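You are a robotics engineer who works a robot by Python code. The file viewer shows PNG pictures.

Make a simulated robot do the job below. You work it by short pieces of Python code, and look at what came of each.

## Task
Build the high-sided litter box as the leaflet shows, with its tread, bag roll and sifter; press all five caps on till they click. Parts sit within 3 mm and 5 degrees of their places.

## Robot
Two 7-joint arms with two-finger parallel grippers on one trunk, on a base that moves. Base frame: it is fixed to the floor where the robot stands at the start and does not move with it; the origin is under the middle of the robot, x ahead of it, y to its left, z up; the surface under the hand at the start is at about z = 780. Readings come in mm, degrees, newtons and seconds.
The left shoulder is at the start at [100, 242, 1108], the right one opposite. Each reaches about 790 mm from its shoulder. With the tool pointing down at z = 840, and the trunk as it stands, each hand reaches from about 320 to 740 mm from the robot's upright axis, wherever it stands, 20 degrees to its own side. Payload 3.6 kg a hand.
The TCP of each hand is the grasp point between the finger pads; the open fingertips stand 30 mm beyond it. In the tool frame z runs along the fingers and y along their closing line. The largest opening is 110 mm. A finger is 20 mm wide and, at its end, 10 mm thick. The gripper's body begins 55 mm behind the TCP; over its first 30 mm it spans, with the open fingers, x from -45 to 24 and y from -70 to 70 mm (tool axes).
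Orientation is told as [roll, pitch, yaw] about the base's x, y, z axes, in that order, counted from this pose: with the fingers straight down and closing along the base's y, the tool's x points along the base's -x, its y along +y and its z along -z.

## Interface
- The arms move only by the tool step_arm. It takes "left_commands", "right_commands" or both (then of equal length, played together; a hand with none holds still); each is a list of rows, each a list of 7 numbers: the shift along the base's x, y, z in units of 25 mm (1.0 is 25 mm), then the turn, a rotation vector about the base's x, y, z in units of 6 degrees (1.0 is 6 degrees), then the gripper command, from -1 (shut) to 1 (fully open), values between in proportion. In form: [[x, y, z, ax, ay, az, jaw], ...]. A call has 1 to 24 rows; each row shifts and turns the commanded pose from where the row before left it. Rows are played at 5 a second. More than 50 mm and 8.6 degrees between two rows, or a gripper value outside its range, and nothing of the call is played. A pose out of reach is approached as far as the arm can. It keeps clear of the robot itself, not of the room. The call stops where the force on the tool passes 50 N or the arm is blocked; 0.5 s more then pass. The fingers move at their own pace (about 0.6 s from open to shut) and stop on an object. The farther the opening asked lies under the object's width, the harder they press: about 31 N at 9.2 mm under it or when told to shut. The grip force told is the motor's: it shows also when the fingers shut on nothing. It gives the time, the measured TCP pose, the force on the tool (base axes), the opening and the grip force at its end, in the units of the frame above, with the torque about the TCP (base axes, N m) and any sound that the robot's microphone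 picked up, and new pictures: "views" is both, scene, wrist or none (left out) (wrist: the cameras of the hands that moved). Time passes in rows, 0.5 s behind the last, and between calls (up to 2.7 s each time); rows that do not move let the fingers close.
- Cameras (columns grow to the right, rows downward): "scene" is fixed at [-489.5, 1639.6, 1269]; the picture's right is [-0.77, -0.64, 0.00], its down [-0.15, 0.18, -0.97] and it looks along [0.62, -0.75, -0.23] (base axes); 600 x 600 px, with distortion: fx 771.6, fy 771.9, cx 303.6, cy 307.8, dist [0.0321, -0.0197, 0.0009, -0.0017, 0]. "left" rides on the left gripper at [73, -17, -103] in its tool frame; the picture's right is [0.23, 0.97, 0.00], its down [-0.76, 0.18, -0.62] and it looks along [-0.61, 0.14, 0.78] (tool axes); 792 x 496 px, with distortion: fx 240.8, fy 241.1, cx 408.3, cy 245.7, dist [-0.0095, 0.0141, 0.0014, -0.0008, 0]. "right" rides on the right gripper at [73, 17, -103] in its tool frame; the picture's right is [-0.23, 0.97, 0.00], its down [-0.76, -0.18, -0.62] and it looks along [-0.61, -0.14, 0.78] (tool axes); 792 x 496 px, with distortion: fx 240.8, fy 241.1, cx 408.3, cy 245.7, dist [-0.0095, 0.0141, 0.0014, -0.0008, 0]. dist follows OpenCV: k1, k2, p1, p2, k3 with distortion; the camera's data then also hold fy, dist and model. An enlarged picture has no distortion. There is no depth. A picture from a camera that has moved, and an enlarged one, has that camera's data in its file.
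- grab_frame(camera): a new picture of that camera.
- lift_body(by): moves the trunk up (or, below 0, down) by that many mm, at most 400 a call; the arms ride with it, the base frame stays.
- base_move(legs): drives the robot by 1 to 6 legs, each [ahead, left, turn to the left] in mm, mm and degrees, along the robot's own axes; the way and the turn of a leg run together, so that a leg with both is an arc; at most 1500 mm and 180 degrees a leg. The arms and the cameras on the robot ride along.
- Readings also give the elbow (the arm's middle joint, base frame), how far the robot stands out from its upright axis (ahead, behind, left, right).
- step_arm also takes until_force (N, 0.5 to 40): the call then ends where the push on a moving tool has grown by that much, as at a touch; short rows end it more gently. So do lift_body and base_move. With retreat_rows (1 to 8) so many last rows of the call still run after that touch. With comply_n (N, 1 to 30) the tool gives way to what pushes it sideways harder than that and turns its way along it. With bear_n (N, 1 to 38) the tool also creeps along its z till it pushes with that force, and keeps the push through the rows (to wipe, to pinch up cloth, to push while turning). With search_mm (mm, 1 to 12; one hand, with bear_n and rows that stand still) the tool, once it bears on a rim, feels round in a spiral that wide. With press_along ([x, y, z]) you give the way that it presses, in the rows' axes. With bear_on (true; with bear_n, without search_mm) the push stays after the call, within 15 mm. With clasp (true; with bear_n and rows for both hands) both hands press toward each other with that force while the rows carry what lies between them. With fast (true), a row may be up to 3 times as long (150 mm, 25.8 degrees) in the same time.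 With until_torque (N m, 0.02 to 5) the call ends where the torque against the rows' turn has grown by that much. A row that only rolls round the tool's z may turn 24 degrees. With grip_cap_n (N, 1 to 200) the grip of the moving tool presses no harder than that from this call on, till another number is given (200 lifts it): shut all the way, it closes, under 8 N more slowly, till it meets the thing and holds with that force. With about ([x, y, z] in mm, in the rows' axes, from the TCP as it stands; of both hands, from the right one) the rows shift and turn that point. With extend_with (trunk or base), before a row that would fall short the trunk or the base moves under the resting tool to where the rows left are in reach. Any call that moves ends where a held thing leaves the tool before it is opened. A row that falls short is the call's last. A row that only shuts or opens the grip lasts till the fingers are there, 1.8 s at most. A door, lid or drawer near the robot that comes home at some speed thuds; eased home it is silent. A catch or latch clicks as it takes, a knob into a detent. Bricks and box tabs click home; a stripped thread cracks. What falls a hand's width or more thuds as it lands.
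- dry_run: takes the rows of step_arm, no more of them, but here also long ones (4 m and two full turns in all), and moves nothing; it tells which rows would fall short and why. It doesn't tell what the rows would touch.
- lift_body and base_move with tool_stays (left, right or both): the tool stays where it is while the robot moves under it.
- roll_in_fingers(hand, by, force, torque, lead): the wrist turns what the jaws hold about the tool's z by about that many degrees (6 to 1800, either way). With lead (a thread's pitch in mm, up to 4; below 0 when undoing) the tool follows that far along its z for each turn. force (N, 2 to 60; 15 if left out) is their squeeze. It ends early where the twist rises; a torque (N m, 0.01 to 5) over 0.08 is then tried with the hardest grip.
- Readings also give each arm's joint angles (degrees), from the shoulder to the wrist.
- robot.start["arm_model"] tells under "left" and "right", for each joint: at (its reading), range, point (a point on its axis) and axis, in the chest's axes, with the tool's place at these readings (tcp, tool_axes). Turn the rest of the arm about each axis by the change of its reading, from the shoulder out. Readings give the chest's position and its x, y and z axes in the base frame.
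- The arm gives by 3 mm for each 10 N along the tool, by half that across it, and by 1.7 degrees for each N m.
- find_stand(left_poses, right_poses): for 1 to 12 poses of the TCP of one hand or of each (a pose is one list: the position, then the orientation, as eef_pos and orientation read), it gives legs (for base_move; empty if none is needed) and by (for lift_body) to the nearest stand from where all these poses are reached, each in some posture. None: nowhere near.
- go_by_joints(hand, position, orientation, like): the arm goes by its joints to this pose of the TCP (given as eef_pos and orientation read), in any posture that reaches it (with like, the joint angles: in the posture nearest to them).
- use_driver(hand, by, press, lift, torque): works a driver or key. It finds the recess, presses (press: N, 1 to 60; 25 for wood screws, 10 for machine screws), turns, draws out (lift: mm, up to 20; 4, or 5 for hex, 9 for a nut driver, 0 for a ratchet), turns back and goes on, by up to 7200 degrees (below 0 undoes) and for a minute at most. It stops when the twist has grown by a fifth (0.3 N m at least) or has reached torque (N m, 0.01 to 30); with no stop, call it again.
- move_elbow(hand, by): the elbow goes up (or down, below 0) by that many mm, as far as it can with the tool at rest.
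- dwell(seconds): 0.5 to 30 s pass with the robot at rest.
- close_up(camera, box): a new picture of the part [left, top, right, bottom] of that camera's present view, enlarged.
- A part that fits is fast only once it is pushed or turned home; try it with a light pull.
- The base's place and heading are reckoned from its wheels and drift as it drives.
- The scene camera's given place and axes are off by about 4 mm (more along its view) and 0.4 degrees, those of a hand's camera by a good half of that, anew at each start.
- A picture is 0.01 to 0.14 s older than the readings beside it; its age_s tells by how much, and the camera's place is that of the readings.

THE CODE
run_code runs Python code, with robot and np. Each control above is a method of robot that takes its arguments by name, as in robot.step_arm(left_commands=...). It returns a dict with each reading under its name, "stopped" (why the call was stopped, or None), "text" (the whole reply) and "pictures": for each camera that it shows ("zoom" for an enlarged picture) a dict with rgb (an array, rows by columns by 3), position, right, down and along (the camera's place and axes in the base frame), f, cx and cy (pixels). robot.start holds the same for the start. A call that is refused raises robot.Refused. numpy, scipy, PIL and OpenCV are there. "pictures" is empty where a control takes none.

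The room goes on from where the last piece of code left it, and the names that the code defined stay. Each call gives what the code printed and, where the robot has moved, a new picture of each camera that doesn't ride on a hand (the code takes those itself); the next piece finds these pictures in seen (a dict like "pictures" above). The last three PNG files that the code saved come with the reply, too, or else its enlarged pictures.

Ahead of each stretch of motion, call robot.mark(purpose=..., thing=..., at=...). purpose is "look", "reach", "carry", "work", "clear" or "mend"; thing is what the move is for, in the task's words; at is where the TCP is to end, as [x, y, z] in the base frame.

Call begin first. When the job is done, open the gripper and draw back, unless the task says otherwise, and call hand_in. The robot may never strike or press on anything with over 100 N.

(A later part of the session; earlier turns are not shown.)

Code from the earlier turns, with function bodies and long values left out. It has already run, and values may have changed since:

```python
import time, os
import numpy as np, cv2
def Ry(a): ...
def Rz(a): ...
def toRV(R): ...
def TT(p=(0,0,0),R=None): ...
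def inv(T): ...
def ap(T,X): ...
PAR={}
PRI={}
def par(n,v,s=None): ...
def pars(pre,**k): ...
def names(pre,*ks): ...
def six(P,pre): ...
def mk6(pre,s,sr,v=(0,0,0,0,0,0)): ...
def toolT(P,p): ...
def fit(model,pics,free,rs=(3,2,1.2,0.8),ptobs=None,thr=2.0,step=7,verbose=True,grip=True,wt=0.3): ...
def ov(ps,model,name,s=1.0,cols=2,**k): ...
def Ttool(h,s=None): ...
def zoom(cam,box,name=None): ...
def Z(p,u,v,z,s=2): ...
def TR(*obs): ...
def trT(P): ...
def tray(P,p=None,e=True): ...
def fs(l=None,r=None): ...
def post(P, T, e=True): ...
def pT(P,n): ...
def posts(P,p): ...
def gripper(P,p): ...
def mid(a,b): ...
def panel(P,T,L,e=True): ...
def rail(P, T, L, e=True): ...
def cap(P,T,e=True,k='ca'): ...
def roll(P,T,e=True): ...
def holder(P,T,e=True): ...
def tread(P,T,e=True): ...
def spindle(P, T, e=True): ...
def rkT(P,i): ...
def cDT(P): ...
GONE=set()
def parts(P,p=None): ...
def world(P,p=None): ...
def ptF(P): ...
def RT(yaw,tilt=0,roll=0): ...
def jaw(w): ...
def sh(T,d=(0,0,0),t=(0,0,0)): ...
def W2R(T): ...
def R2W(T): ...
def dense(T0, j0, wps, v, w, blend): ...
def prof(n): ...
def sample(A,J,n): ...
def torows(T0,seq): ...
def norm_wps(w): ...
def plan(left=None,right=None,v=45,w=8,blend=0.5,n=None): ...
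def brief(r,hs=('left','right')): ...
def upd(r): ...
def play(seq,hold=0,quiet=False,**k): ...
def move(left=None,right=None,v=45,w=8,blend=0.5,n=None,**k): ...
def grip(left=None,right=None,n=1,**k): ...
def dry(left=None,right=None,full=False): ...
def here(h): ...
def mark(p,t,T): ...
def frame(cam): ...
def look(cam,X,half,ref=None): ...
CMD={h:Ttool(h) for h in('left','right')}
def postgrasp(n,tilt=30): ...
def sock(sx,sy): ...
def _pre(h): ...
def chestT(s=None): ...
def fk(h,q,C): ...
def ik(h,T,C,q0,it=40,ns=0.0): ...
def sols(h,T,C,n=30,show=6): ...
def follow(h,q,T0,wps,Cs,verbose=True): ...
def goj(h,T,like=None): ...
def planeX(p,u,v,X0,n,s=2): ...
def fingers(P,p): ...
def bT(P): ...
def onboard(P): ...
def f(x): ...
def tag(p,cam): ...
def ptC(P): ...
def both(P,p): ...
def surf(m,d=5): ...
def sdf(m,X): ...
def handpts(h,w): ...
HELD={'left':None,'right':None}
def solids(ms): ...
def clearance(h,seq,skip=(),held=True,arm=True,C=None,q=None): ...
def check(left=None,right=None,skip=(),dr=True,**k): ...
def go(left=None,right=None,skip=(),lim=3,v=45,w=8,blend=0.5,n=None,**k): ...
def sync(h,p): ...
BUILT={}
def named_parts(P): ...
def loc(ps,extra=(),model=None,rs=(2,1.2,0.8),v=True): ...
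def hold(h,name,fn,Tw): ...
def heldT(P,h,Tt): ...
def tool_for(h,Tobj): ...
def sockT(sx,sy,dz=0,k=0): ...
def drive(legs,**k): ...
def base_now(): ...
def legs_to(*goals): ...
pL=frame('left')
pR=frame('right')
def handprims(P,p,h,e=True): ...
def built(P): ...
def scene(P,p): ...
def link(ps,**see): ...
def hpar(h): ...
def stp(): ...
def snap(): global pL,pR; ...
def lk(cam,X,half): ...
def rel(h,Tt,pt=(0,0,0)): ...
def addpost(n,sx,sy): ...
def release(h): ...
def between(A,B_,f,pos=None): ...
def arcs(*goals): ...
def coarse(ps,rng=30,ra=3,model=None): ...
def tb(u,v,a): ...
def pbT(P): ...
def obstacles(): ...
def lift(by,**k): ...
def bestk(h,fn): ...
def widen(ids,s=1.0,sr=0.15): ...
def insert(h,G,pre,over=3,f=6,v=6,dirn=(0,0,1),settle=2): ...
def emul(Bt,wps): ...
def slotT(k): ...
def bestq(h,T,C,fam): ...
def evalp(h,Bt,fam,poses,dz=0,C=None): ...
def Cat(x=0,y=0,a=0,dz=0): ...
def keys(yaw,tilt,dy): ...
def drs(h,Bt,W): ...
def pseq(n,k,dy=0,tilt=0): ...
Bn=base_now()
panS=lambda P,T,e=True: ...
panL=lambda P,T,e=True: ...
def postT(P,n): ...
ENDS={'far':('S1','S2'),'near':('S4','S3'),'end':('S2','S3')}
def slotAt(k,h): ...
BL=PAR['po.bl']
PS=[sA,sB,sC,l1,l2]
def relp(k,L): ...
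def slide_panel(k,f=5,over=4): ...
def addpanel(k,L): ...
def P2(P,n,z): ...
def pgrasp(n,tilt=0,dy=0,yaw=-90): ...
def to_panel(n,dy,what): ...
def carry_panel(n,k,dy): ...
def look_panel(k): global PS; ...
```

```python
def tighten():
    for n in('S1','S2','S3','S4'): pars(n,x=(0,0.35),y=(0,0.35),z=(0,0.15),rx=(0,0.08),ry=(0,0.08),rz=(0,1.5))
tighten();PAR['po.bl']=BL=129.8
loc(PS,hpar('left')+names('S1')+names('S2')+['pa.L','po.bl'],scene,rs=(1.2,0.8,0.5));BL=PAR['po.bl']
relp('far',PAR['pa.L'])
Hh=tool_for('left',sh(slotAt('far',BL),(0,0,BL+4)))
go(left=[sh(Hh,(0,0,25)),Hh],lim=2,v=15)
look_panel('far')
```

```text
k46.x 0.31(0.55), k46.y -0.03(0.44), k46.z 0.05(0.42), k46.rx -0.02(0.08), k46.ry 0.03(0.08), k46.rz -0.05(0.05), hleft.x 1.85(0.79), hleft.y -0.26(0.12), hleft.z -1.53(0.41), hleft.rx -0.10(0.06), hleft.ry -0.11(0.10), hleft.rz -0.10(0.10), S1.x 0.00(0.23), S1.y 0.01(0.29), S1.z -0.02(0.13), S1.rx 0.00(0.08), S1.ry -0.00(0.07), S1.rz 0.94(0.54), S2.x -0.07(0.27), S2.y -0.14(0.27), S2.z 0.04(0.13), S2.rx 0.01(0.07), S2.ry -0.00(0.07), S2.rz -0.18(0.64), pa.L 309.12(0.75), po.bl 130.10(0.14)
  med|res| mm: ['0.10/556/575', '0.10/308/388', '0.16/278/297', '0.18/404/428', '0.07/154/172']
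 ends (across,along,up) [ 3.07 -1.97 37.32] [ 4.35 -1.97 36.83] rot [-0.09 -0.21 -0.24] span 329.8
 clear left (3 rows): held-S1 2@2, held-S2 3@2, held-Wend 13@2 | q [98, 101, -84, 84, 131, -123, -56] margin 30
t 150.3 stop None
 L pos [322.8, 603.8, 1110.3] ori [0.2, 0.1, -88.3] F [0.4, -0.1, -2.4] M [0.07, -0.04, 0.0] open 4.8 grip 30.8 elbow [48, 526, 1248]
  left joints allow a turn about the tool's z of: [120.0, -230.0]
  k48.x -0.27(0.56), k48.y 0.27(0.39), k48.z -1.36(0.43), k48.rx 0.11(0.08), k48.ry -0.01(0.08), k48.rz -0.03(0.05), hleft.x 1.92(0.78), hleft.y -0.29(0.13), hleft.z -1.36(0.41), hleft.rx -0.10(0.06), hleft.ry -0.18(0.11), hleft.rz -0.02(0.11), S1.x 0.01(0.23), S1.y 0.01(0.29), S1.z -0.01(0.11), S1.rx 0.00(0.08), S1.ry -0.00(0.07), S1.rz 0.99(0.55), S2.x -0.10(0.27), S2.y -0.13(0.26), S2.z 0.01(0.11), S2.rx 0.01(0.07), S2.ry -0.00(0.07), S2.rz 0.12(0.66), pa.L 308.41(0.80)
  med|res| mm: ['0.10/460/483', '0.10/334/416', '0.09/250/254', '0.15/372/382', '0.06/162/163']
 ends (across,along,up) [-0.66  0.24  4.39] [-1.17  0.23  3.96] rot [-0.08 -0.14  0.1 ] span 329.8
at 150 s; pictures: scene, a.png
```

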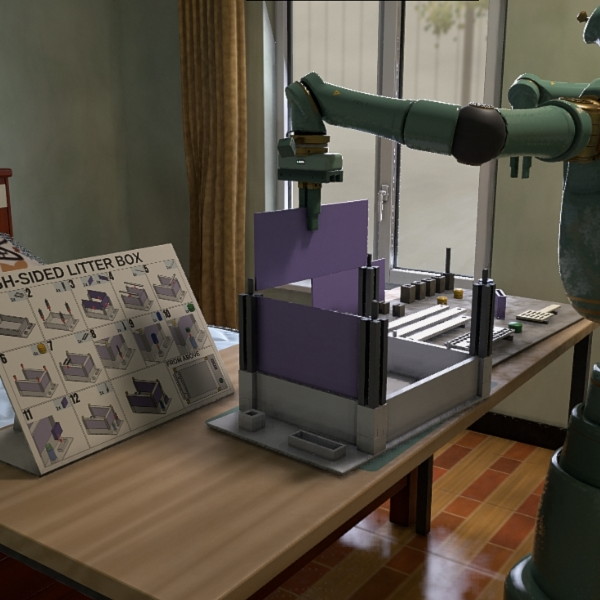

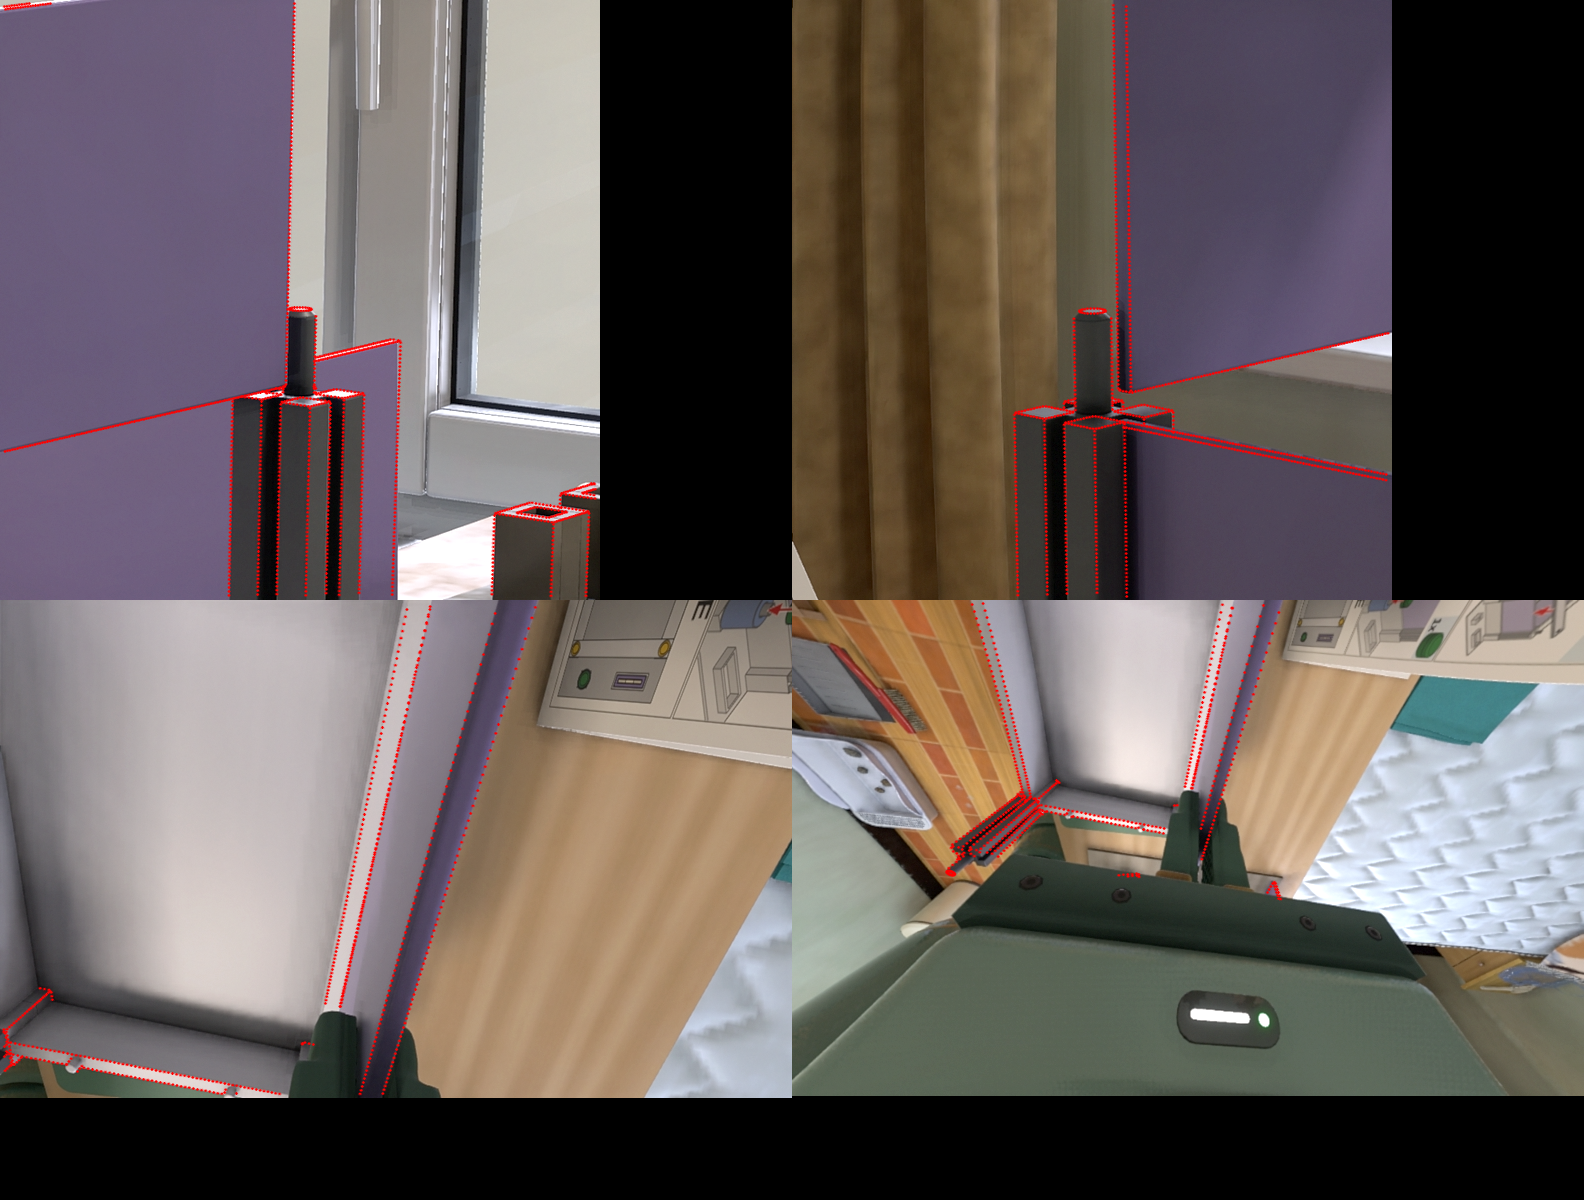

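```python
r=slide_panel('far')
```

```text
(left off its aim by 5.7 mm 0.2 deg; aim reset)
t 157.1 stop stopped in row 24 (left hand): the force on the tool changed by as much as was asked; the commanded pose now lies on the row's line, as far along as the tool got
 L pos [323.0, 601.7, 977.2] ori [0.1, 0.3, -88.3] F [-0.6, 0.8, -2.1] M [0.02, 0.0, 0.04] open 4.8 grip 31.0 elbow [54, 526, 1242]
  left joints allow a turn about the tool's z of: [100.0, -240.0] | stopped in row 24 (left hand): the force on the tool changed by as much as was asked; the commanded pose now lies on the row's line, as far along as the tool got
 left to go [-2.2 -2.3  0.7]
at 157 s; pictures: scene
```

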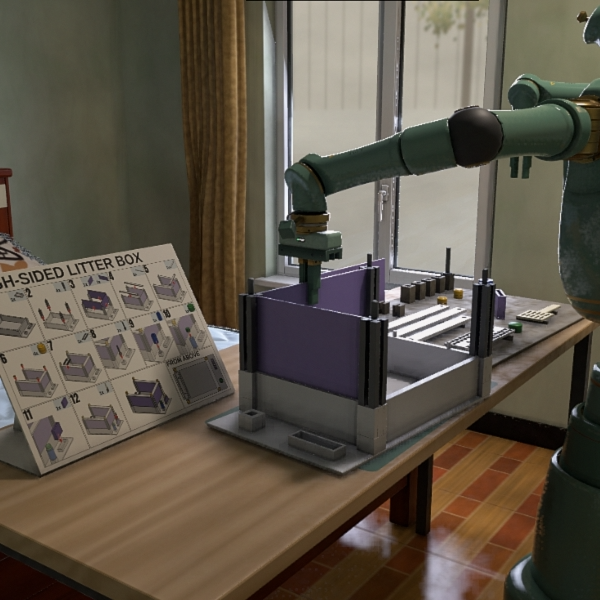

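```python
_Ttool=Ttool
def Ttool(h,s=None):
    if s is not None: return _Ttool(h,s)
    return frame(h)['tool']
CMD['left']=Ttool('left')
_ov=ov
def ov(ps,model,name,s=0.75,cols=2,**k): _ov(ps,model,name,min(s,0.75) if not k.pop('big',False) else s,cols,**k)
release('left');addpanel('far','L');PAR['pa.L']=309.5
to_panel('n3',30,'long wall panel')
```

```text
clear left (18 rows): finger-n3 19@17, finger-S1 51@6 | q [81, 21, -77, 39, 108, -102, -30] margin 32
t 162.5 stop None
 L pos [609.3, 162.7, 962.0] ori [0.0, 0.2, -86.6] F [-0.5, 0.8, 1.1] M [-0.02, -0.01, 0.0] open 24.1 grip 0.0 elbow [342, 265, 1193]
  left joints allow a turn about the tool's z of: [140.0, -210.0]
  k52.x -0.31(0.73), k52.y 0.97(0.25), k52.z -0.40(0.62), k52.rx -0.02(0.09), k52.ry -0.04(0.10), k52.rz -0.02(0.06), n3.x 631.91(0.39), n3.y 108.98(0.84), n3.a 0.86(0.12), n3.l 1.72(0.15)
  med|res| mm: ['0.07/401/403', '0.20/374/429', '0.15/1351/1427']
at 163 s; pictures: scene, a.png
```

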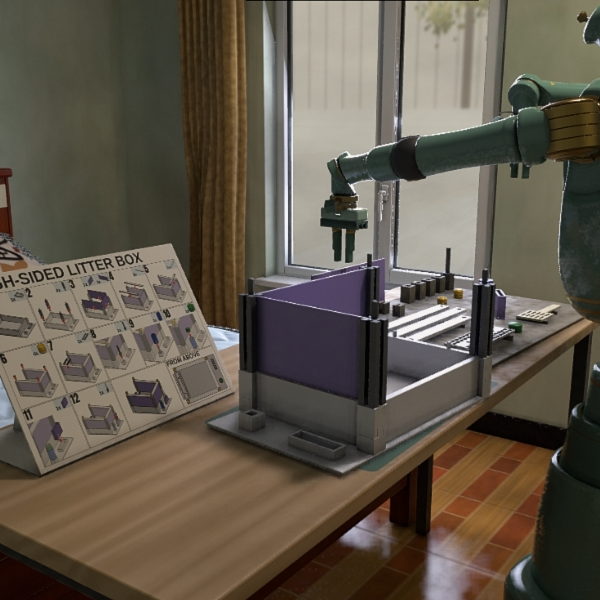

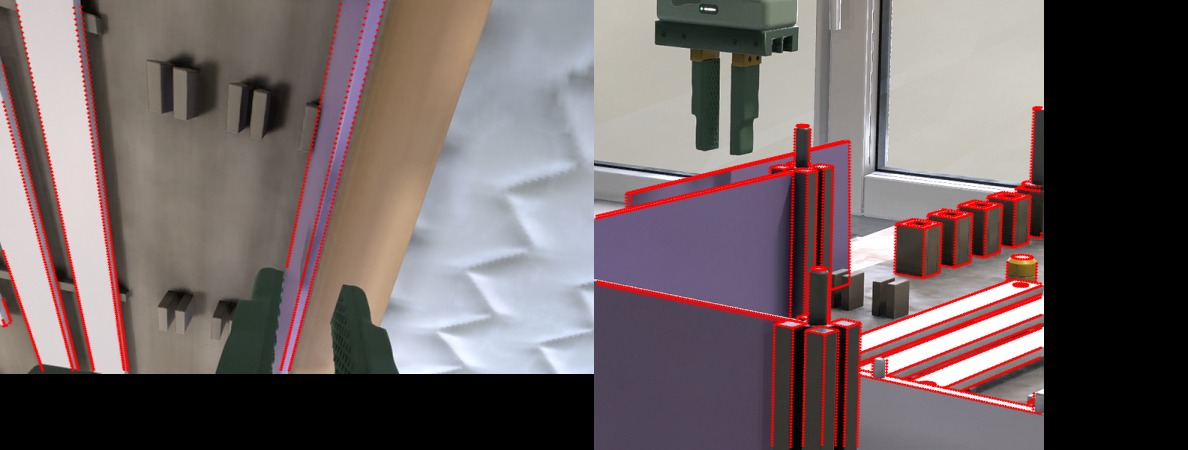

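```python
def pgrasp(n,tilt=0,dy=0,yaw=-90):
    T=P2(PAR,n,PAR['zb']);c=ap(T,(0,dy,PAR['pa.H']-8));c2=ap(T,(0,dy,0));c[:2]=0.25*c[:2]+0.75*c2[:2]
    return TT(c,RT(PAR[n+'.a']+yaw,tilt))
carry_panel('n3','near',30)
```

```text
clear left (3 rows):  | q [78, 18, -80, 32, 105, -93, -37] margin 30
t 163.7 stop None
 L pos [606.4, 162.7, 907.2] ori [-0.2, 0.2, -86.6] F [-0.5, -0.8, 0.1] M [0.01, -0.02, 0.02] open 15.7 grip 0.1 elbow [338, 244, 1169]
  left joints allow a turn about the tool's z of: [130.0, -210.0]
t 164.5 stop None
 L pos [606.2, 162.7, 907.6] ori [-0.2, 0.0, -86.5] F [-1.5, -1.3, 1.0] M [-0.02, 0.13, 0.03] open 4.6 grip 31.2 elbow [336, 244, 1168]
  left joints allow a turn about the tool's z of: [130.0, -210.0]
 grasp err [-1.18  0.77 -1.21]
 clear left (22 rows): held-S4 11@21, held-S3 11@21, held-board 13@0, held-table 20@0, held-Wend 38@21, held-S1 39@11 | q [96, 142, -75, 107, 143, -133, -67] margin 4
t 169.4 stop None
 L pos [72.3, 606.8, 1145.7] ori [-0.1, -0.1, -88.4] F [-0.7, -0.9, -2.0] M [0.06, 0.03, -0.05] open 4.6 grip 31.3 elbow [-159, 455, 1246]
  left joints allow a turn about the tool's z of: [130.0, -250.0]
  k56.x -0.15(0.29), k56.y -0.09(0.39), k56.z -2.14(0.26), k56.rx 0.01(0.07), k56.ry -0.14(0.05), k56.rz -0.01(0.04), hleft.x 0.90(0.76), hleft.y -0.08(0.14), hleft.z 1.10(0.35), hleft.rx -0.07(0.06), hleft.ry 0.16(0.09), hleft.rz -0.05(0.13), S4.x -0.07(0.20), S4.y 0.09(0.30), S4.z -0.11(0.10), S4.rx -0.01(0.08), S4.ry -0.01(0.07), S4.rz 0.25(0.49), S3.x 0.15(0.19), S3.y 0.06(0.25), S3.z 0.00(0.11), S3.rx -0.00(0.07), S3.ry 0.01(0.07), S3.rz -0.97(0.55), pa.L 309.15(1.33)
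  med|res| mm: ['0.09/689/744', '0.12/1008/1191', '0.09/338/373', '0.03/91/93', '0.18/643/730']
 ends (across,along,up) [-2.22 -1.09 35.62] [-2.65 -1.09 35.79] rot [0.03 0.15 0.08] span 329.9
at 169 s; pictures: scene, a.png
```

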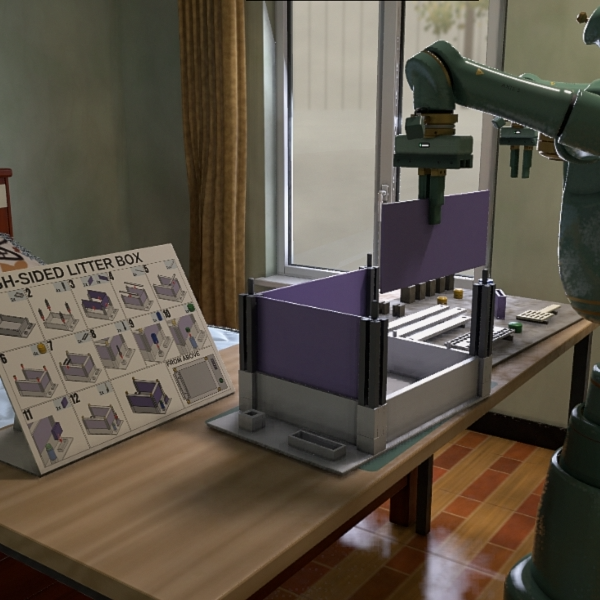

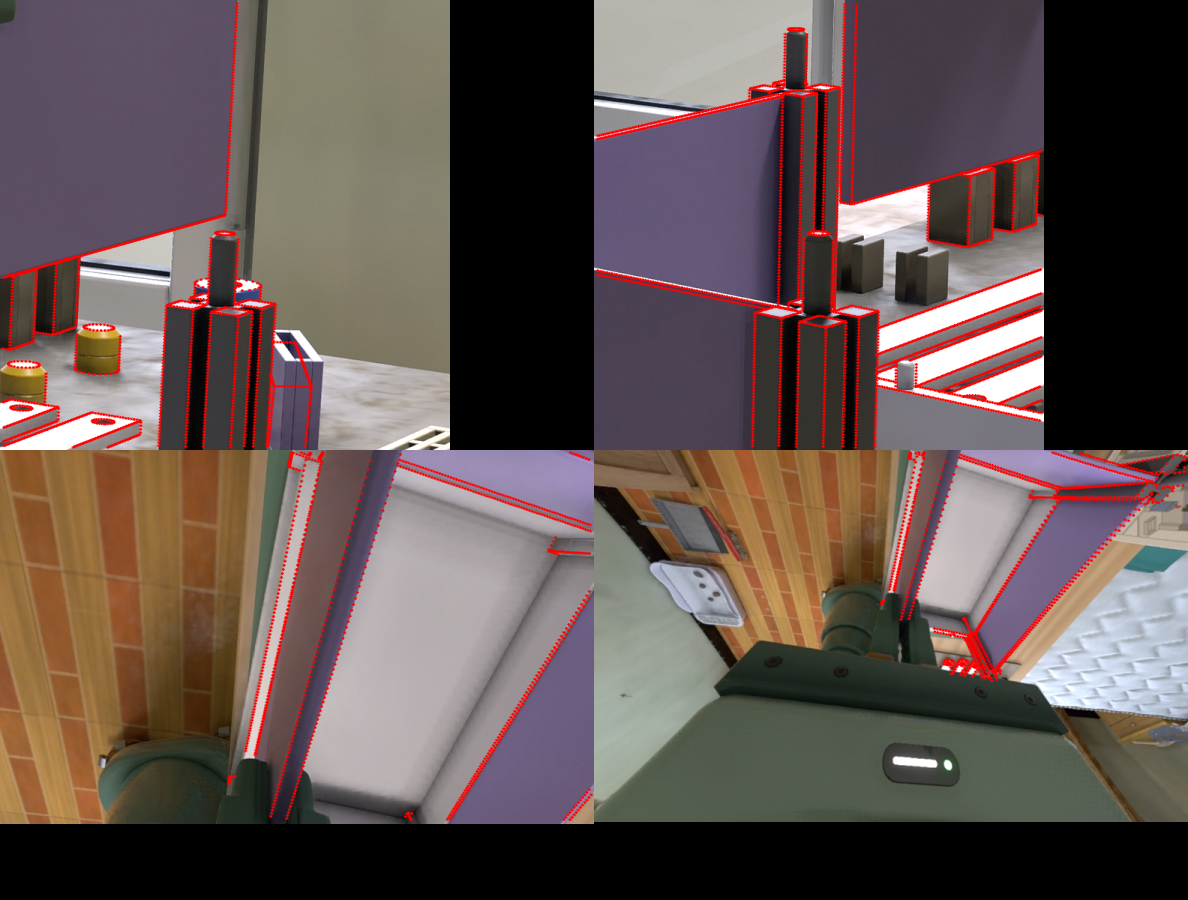

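```python
def P2(P,n,z):
    T=TT((P[n+'.x'],P[n+'.y'],z),Rz(P[n+'.a']))
    return T@TT(R=Ry(P[n+'.l'])) if n in('n2','n3') else T
Hh=tool_for('left',sh(slotAt('near',BL),(0,0,BL+4)))
go(left=[sh(Hh,(0,0,25)),Hh],lim=2,v=15)
look_panel('near')
os.remove('a.png')
S=sh(slotAt('near',BL),(0,0,BL));D=inv(S)@heldT(PAR,'left',here('left'))
if np.abs(D[:2,3]).max()<3: r=slide_panel('near')
```

```text
clear left (3 rows): held-S4 4@0, held-S3 5@2, held-Wend 14@2 | q [101, 142, -80, 107, 138, -132, -68] margin 5
t 170.5 stop None
 L pos [74.9, 606.8, 1110.8] ori [-0.2, 0.0, -88.3] F [0.8, 0.0, -2.6] M [0.04, -0.01, -0.01] open 4.6 grip 30.9 elbow [-158, 455, 1222]
  left joints allow a turn about the tool's z of: [130.0, -270.0]
  k58.x -0.10(0.32), k58.y 0.61(0.37), k58.z -1.03(0.28), k58.rx -0.05(0.08), k58.ry -0.01(0.06), k58.rz -0.10(0.05), hleft.x 1.54(0.76), hleft.y -0.12(0.14), hleft.z 0.95(0.37), hleft.rx -0.04(0.06), hleft.ry 0.16(0.09), hleft.rz -0.02(0.13), S4.x 0.01(0.20), S4.y 0.08(0.30), S4.z -0.06(0.11), S4.rx -0.01(0.08), S4.ry 0.00(0.07), S4.rz 0.32(0.51), S3.x 0.14(0.23), S3.y 0.05(0.28), S3.z 0.02(0.11), S3.rx 0.01(0.08), S3.ry 0.01(0.07), S3.rz -1.17(0.60), pa.L 308.42(1.35)
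  med|res| mm: ['0.12/659/665', '0.12/905/1080', '0.11/279/310', '0.14/84/85', '0.23/557/659']
 ends (across,along,up) [ 0.33 -0.69  2.98] [ 0.14 -0.69  3.3 ] rot [0.06 0.17 0.04] span 329.9
  (left off its aim by 5.0 mm 0.2 deg; aim reset)
t 177.3 stop stopped in row 24 (left hand): the force on the tool changed by as much as was asked; the commanded pose now lies on the row's line, as far along as the tool got
 L pos [72.4, 610.6, 978.8] ori [0.2, -0.2, -88.4] F [-0.1, -1.4, -1.8] M [0.02, -0.02, -0.01] open 4.6 grip 31.2 elbow [-157, 438, 1153]
  left joints allow a turn about the tool's z of: [90.0, -320.0] | stopped in row 24 (left hand): the force on the tool changed by as much as was asked; the commanded pose now lies on the row's line, as far along as the tool got
 left to go [ 0.7  3.2 -0.2]
at 177 s; pictures: scene, 412_zoom.png, 413_zoom.png, 414_zoom.png
```

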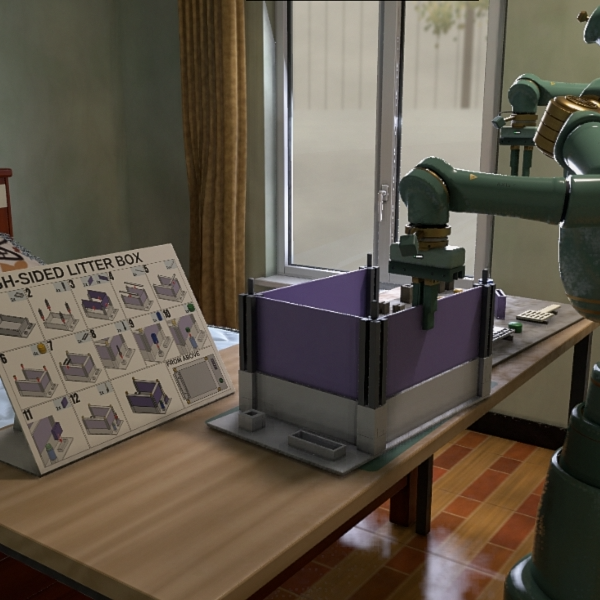

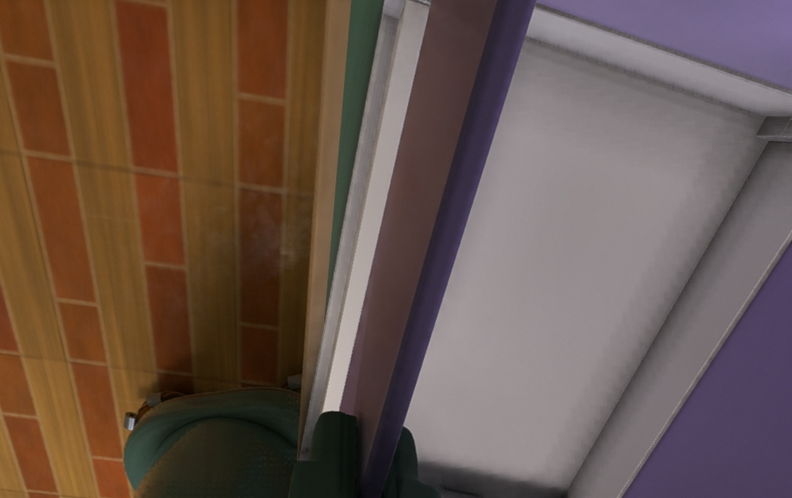

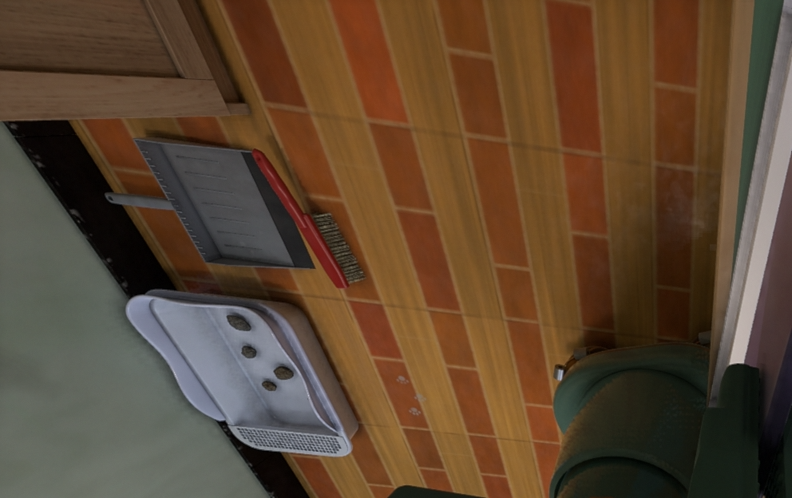

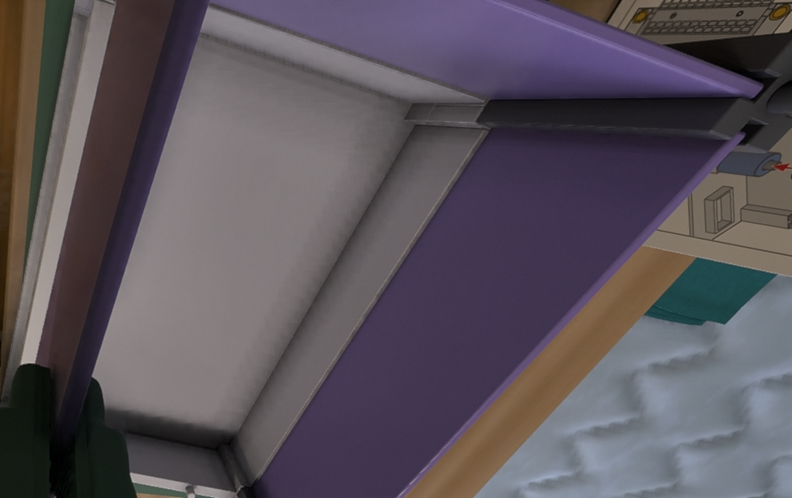

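```python
release('left');addpanel('near','L')
def rgrasp(n): return P2(PAR,n,PAR['ra.z'])@TT((0,0,17.5),RT(-90,0))
def to_rail(n,what,opened=None):
    L_=here('left');G=rgrasp(n)
    mark('clear',what,sh(L_,(0,0,80)))
    grip(left=opened,n=1,quiet=True)
    mark('reach','top rail',G)
    go(left=[(TT((L_[0,3],L_[1,3],1085),L_[:3,:3]),opened),TT(((L_[0,3]+G[0,3])/2+20,320,1085),between(L_,G,.6)[:3,:3]),sh(G,(0,30,150)),(sh(G,(0,0,60)),40)],skip=[k for k in BUILT if k[0] in 'WR'],lim=5)
    snap();widen([pL['pid']])
    l1=zoom('left',[200,0,600,260]);sA=lk('scene',(430,0,800),110);link([l1],left=pL,right=pR)
    loc([l1,pL,sA],sum([names(k) for k in('r1','r2','r3') if k not in GONE],[]),scene,rs=(3,2,1.2,0.8))
    ov([l1,sA],scene,'a.png',0.7)
to_rail('r3','long wall panel',24)
def checkbox(extra=()):
    ps=[lk('scene',ap(postT(PAR,n),(0,0,70)),110) for n in('S2','S3','S4')]
    fit(scene,ps,names('tr','x','y','a')+list(extra),rs=(2,1.2,0.8));return ps
ps=checkbox(sum([names('W'+k,'y','z') for k in ENDS],[]))
```

```text
clear left (20 rows): finger-r2 48@19, finger-r3 48@19 | q [58, 34, -70, 90, 94, -106, 6] margin 3
t 182.0 stop None
 L pos [451.5, 99.6, 882.5] ori [-0.2, -0.1, -86.7] F [0.7, -0.1, -0.3] M [-0.02, 0.0, -0.03] open 40.0 grip 0.1 elbow [295, 336, 1127]
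  left joints allow a turn about the tool's z of: [170.0, -170.0]
  k62.x 0.31(0.67), k62.y 0.30(0.53), k62.z 0.12(0.48), k62.rx 0.02(0.13), k62.ry 0.03(0.13), k62.rz 0.01(0.13), r1.x 375.09(0.36), r1.y 116.22(0.66), r1.a 1.07(0.16), r2.x 425.54(0.58), r2.y 85.30(20.00), r2.a 1.17(0.18), r3.x 475.37(0.61), r3.y 86.14(20.00), r3.a 1.10(0.15)
  med|res| mm: ['0.05/469/470', '0.20/318/396', '0.24/861/912']
  tr.x 245.16(0.08), tr.y 577.74(0.13), tr.a -1.02(0.01), Wfar.y -0.04(0.99), Wfar.z 0.37(0.11), Wnear.y 0.07(0.96), Wnear.z 0.71(0.08), Wend.y -0.10(0.96), Wend.z 0.46(0.09)
  med|res| mm: ['0.18/725/752', '0.18/1144/1198', '0.17/1269/1312']
at 182 s; pictures: scene, a.png
```

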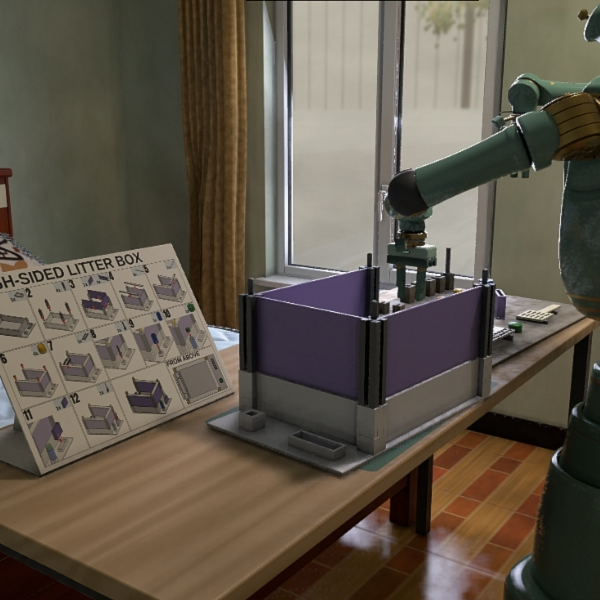

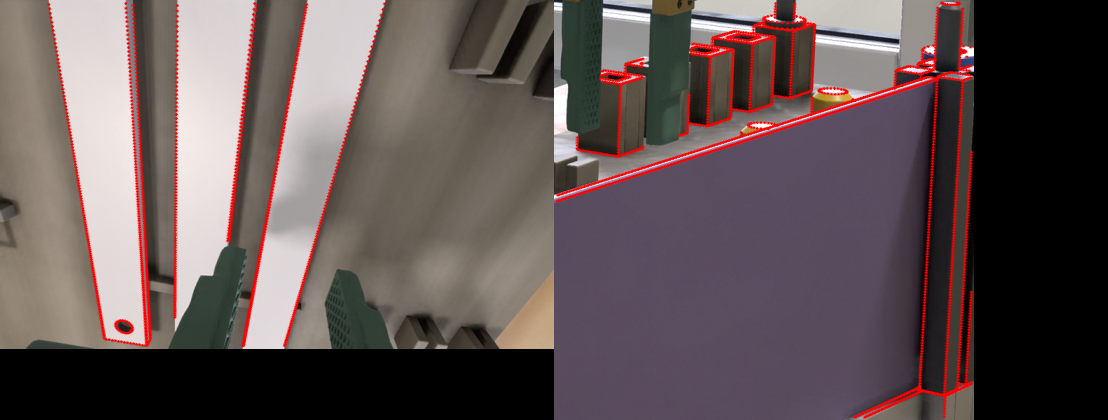

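```python
PAR['r2.y']=84.7+2;PAR['r3.y']=85.6+2
railL=lambda P,T,e=True:rail(P,T,P['ra.L'],e); railS=lambda P,T,e=True:rail(P,T,P['ra.S'],e)
def railT(k,layer=0): return sh(slotAt(k,BL+20),(0,0,BL+8*(layer+1)))
PINTOP=27.2
def look_rail(k,layer):
    global PS
    snap();widen([pL['pid']])
    a,b=ENDS[k];sA=lk('scene',ap(postT(PAR,a),(0,0,155)),55);sB=lk('scene',ap(postT(PAR,b),(0,0,155)),55);l1=zoom('left',[250,0,600,230]);l2=zoom('left',[0,0,400,260]);l3=zoom('left',[400,0,792,260]);link([l1,l2,l3],left=pL,right=pR)
    PS=[sA,sB,l1,l2,l3]
    loc(PS,hpar('left'),scene,rs=(4,2.5,1.5),v=False)
    loc(PS,hpar('left'),scene,rs=(1.2,0.8,0.5))
    L=PAR['ra.L' if k!='end' else 'ra.S'];D=inv(railT(k,layer))@heldT(PAR,'left',here('left'))
    print(' holes (across,along,up)',ap(D,(0,-L/2,0))+[0,L/2,0],ap(D,(0,L/2,0))-[0,L/2,0],'rot',toRV(D[:3,:3]))
    ov([sA,sB,l1],scene,'a.png',0.7,cols=3);return D
def carry_rail(n,k,layer):
    G=rgrasp(n)
    go(left=[sh(G,(0,0,25)),(G,38)],skip=(n,),v=25,lim=2)
    r=grip(left=0,n=2);assert 27<r['left_opening']<32
    Tg=toolT(PAR,frame('left'));print(' grasp err',Tg[:3,3]-G[:3,3])
    X=inv(Tg)@P2(PAR,n,PAR['ra.z']);X0=inv(G)@P2(PAR,n,PAR['ra.z']);X0[:3,3]=[X[0,3],0,X[2,3]]
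    HELD['left']=(n,railS if k=='end' else railL,X0);GONE.add(n);mk6('hleft',2.5,1.0);PRI['hleft.y']=(0,0.4)
    F=tool_for('left',railT(k,layer));Hh=sh(F,(0,0,PINTOP-8*layer+6))
    mark('carry','top rail',F)
    go(left=[sh(G,(0,0,90)),sh(G,(-5,10,250)),TT(((G[0,3]+Hh[0,3])/2+20,330,1110),between(G,Hh,.4)[:3,:3]),sh(Hh,(0,-25,45)),sh(Hh,(0,0,20)),Hh],lim=2)
    return look_rail(k,layer)
D=carry_rail('r3','far',0)
```

```text
clear left (3 rows): finger-board 4@2, finger-r2 5@2, finger-table 11@2, finger-r1 52@2 | q [60, 32, -81, 80, 88, -89, -2] margin 55
t 183.2 stop None
 L pos [450.6, 101.5, 820.8] ori [0.0, 0.2, -86.2] F [-0.4, -0.3, 0.6] M [0.0, -0.01, -0.01] open 38.3 grip 0.0 elbow [287, 322, 1102]
  left joints allow a turn about the tool's z of: [170.0, -170.0]
t 184.0 stop None
 L pos [450.6, 103.2, 822.2] ori [0.0, 0.2, -86.2] F [0.0, 0.1, 0.7] M [0.03, -0.02, 0.0] open 29.1 grip 31.7 elbow [284, 324, 1100]
  left joints allow a turn about the tool's z of: [170.0, -170.0]
 grasp err [-1.12 -0.24  2.48]
 clear left (19 rows): held-S2 8@18, held-S1 8@18, finger-r2 10@0, finger-board 12@0, held-board 14@0, finger-table 19@0 | q [88, 102, -88, 88, 124, -103, -62] margin 31
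t 188.8 stop None
 L pos [325.2, 586.5, 1052.3] ori [0.5, 0.2, -88.0] F [0.4, 0.3, -0.6] M [0.0, -0.01, -0.02] open 29.1 grip 31.3 elbow [38, 525, 1263]
  left joints allow a turn about the tool's z of: [110.0, -240.0]
  k66.x 0.00(0.58), k66.y -0.58(0.55), k66.z 0.74(0.35), k66.rx 0.02(0.09), k66.ry -0.03(0.08), k66.rz -0.05(0.07), hleft.x -0.73(0.92), hleft.y -0.09(0.13), hleft.z -0.78(0.37), hleft.rx -0.13(0.21), hleft.ry -0.20(0.09), hleft.rz -0.03(0.08)
  med|res| mm: ['0.18/603/634', '0.15/550/580', '0.07/117/117', '0.15/338/378', '0.06/91/91']
 holes (across,along,up) [ 1.21 -0.01 36.44] [-0.47 -0.02 35.44] rot [-0.17 -0.64  0.29]
at 189 s; pictures: scene, a.png
```

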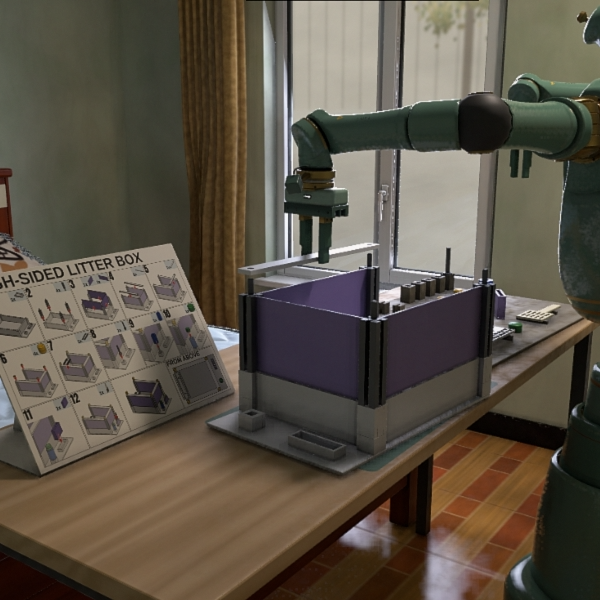

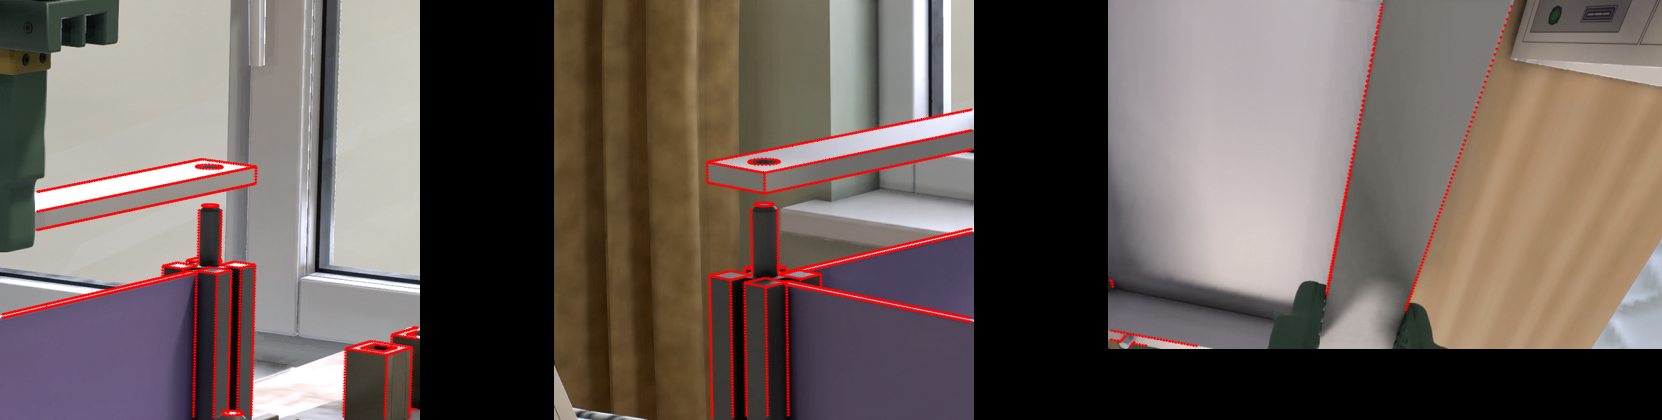

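```python
def drop_rail(k,layer):
    F=tool_for('left',railT(k,layer));r=insert('left',F,PINTOP-8*layer+3.5,over=3,f=4,v=5);return F
F=drop_rail('far',0)
snap();widen([pL['pid']]);a,b=ENDS['far'];sA=lk('scene',ap(postT(PAR,a),(0,0,140)),55);sB=lk('scene',ap(postT(PAR,b),(0,0,140)),55);ov([sA,sB],None,'a.png',0.6)
```

```text
(left off its aim by 3.4 mm 0.3 deg; aim reset)
t 191.5 stop stopped in row 10 (left hand): the force on the tool changed by as much as was asked; the commanded pose now lies on the row's line, as far along as the tool got
 L pos [323.6, 586.1, 1016.1] ori [-0.2, 0.1, -88.3] F [-0.4, 0.0, -1.6] M [0.05, -0.04, -0.02] open 29.1 grip 30.5 elbow [45, 525, 1257]
  left joints allow a turn about the tool's z of: [110.0, -240.0] | stopped in row 10 (left hand): the force on the tool changed by as much as was asked; the commanded pose now lies on the row's line, as far along as the tool got
 left to go [-2.1 -1.2 -0.7]
at 191 s; pictures: scene, a.png
```

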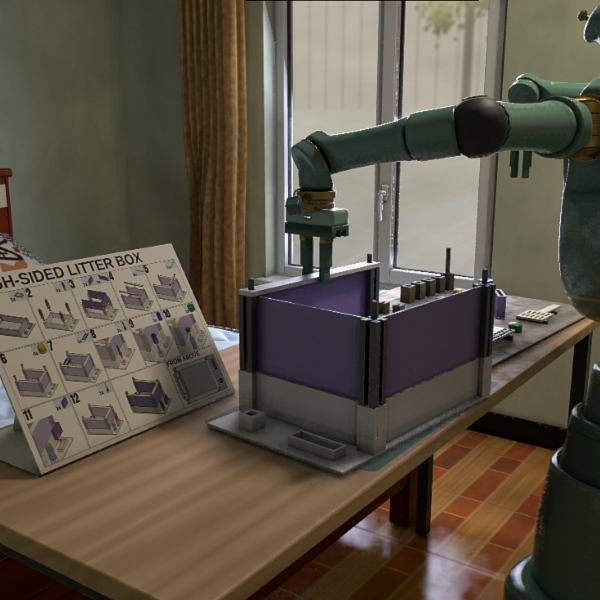

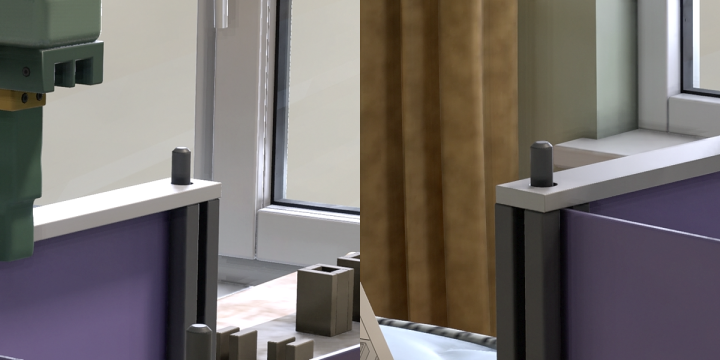

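```python
def addrail(k,L,layer):
    n='R'+k;mk6(n,0.7,0.3)
    def f(P):
        g=lambda s:P['tr.'+s];z=g('H')+P['po.bl']+8*(layer+1)
        T=trT(P)@{'far':TT((g('B')/2,0,z)),'near':TT((-g('B')/2,0,z)),'end':TT((0,g('A')/2,z),Rz(90))}[k]
        return rail(P,T@six(P,n),P['ra.'+L])
    BUILT[n]=f
release('left');addrail('far','L',0)
def to_rail(n,what,opened=None):
    L_=here('left');G=rgrasp(n)
    mark('clear',what,sh(L_,(0,0,80)))
    grip(left=opened,n=1,quiet=True)
    mark('reach','top rail',G)
    go(left=[(TT((L_[0,3],L_[1,3],1090),L_[:3,:3]),opened),TT(((L_[0,3]+G[0,3])/2+20,320,1085),between(L_,G,.6)[:3,:3]),sh(G,(0,30,150)),(sh(G,(0,0,60)),40)],skip=[k for k in BUILT if k[0] in 'WR'],lim=5)
    snap();widen([pL['pid']])
    l1=zoom('left',[200,0,600,260]);link([l1],left=pL,right=pR)
    loc([l1,pL],[],scene,rs=(3,2,1.2,0.8))
to_rail('r2','top rail',46)
D=carry_rail('r2','near',0)
```

```text
clear left (17 rows): finger-S1 42@6, finger-r1 48@16, finger-r2 48@16 | q [65, 40, -85, 101, 94, -97, 14] margin 26
t 196.7 stop None
 L pos [405.4, 99.4, 884.9] ori [0.1, 0.2, -86.4] F [0.5, 0.2, 0.1] M [0.03, -0.01, 0.0] open 40.2 grip 0.1 elbow [290, 359, 1138]
  left joints allow a turn about the tool's z of: [180.0, -160.0]
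  k71.x 0.89(0.55), k71.y 1.29(0.20), k71.z -1.47(0.33), k71.rx 0.17(0.13), k71.ry 0.04(0.12), k71.rz 0.00(0.06)
  med|res| mm: ['0.15/339/394', '0.32/224/294']
 clear left (3 rows): finger-board 4@2, finger-r1 5@2, finger-table 11@2 | q [59, 36, -85, 93, 86, -89, 7] margin 45
t 197.8 stop None
 L pos [402.1, 100.2, 817.3] ori [0.0, 0.2, -86.1] F [0.8, -0.5, 0.8] M [-0.05, -0.03, -0.03] open 38.1 grip 0.0 elbow [274, 342, 1102]
  left joints allow a turn about the tool's z of: [180.0, -160.0]
t 198.6 stop None
 L pos [402.5, 100.1, 817.3] ori [0.1, -0.1, -86.0] F [-0.6, 0.5, 1.2] M [0.0, 0.04, -0.03] open 29.1 grip 31.2 elbow [272, 347, 1099]
  left joints allow a turn about the tool's z of: [180.0, -160.0]
 grasp err [ 0.37  0.75 -4.29]
 clear left (21 rows): held-S3 8@20, held-S4 8@20, finger-r1 10@0, finger-board 12@0, finger-table 19@0, held-r1 20@0 | q [97, 146, -95, 115, 121, -106, -78] margin 0
 dry: left hand would fall short: row 20 (row 20: joint 2, 6 at its end (1 is at the shoulder); short by 11.0 mm and 0.0 degrees; another posture of the arm reaches the last pose; with extend_with the robot looks for a place from which the rows are in reach)
Traceback (most recent call last):
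  File "code92", line 20, in <module>
    D=carry_rail('r2','near',0)
  File "code90", line 25, in carry_rail
    go(left=[sh(G,(0,0,90)),sh(G,(-5,10,250)),TT(((G[0,3]+Hh[0,3])/2+20,330,1110),between(G,Hh,.4)[:3,:3]),sh(Hh,(0,-25,45)),sh(Hh,(0,0,20)),Hh],lim=2)
    ~~^^^^^^^^^^^^^^^^^^^^^^^^^^^^^^^^^^^^^^^^^^^^^^^^^^^^^^^^^^^^^^^^^^^^^^^^^^^^^^^^^^^^^^^^^^^^^^^^^^^^^^^^^^^^^^^^^^^^^^^^^^^^^^^^^^^^^^^^^^^^^^^^^
RuntimeError: path not clear / not in reach
at 199 s; pictures: scene, 462_zoom.png
```

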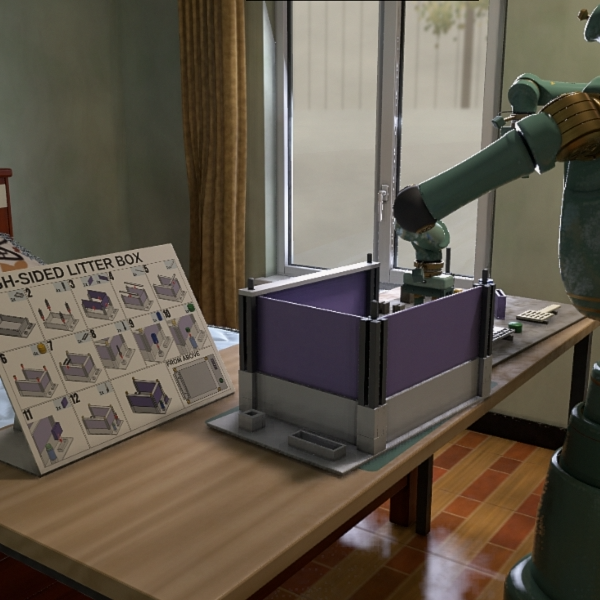

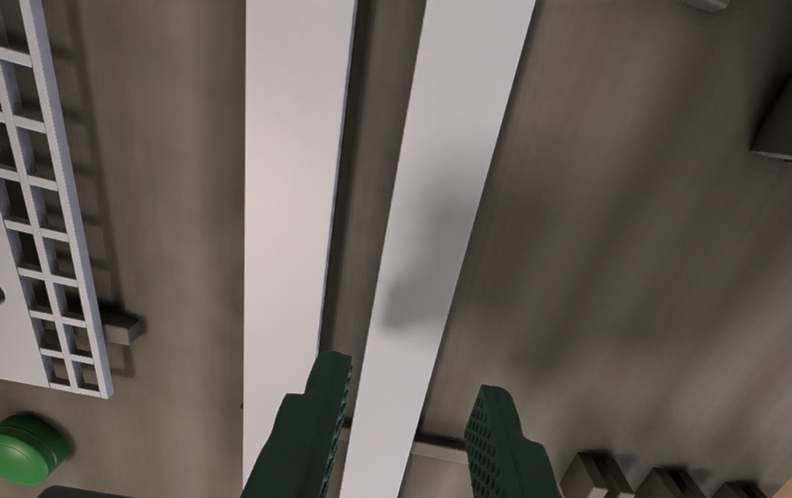

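```python
G=here('left');F=tool_for('left',railT('near',0));Hh=sh(F,(0,0,PINTOP+6))
W=[sh(G,(0,0,90)),sh(G,(-5,10,250)),TT((330,400,1110),G[:3,:3]),sh(Hh,(70,10,45)),sh(Hh,(0,0,20)),Hh]
seq,d,ok=check(left=W);dry(W+[F])
if ok and d>2:
    play(seq,hold=1);print('settle',Ttool('left')[:3,3]-CMD['left'][:3,3]);D=look_rail('near',0)
```

```text
clear left (22 rows): held-S3 8@21, held-S4 8@21, finger-r1 10@0, finger-board 12@0, finger-table 19@0, held-r1 20@0 | q [83, 145, -95, 115, 120, -90, -85] margin 2
dry: every row is in reach
t 203.9 stop None
 L pos [71.6, 581.7, 1040.7] ori [0.3, -0.1, -88.3] F [0.3, 0.2, -0.3] M [0.01, -0.04, 0.01] open 29.1 grip 31.0 elbow [-182, 441, 1256]
  left joints allow a turn about the tool's z of: [90.0, -310.0]
settle [-1.37  1.69 -3.17]
  k75.x -0.56(0.55), k75.y -0.52(0.56), k75.z -0.97(0.33), k75.rx -0.07(0.08), k75.ry -0.02(0.09), k75.rz 0.05(0.08), hleft.x -0.13(1.16), hleft.y 0.03(0.11), hleft.z 1.38(0.33), hleft.rx 0.25(0.21), hleft.ry 0.14(0.10), hleft.rz -0.00(0.09)
  med|res| mm: ['0.11/730/765', '0.20/916/1014', '0.08/129/129', '0.08/56/56', '0.15/327/352']
 holes (across,along,up) [-1.33  1.03 29.64] [-2.24  1.03 29.6 ] rot [-0.01 -0.08  0.16]
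at 204 s; pictures: scene, a.png
```

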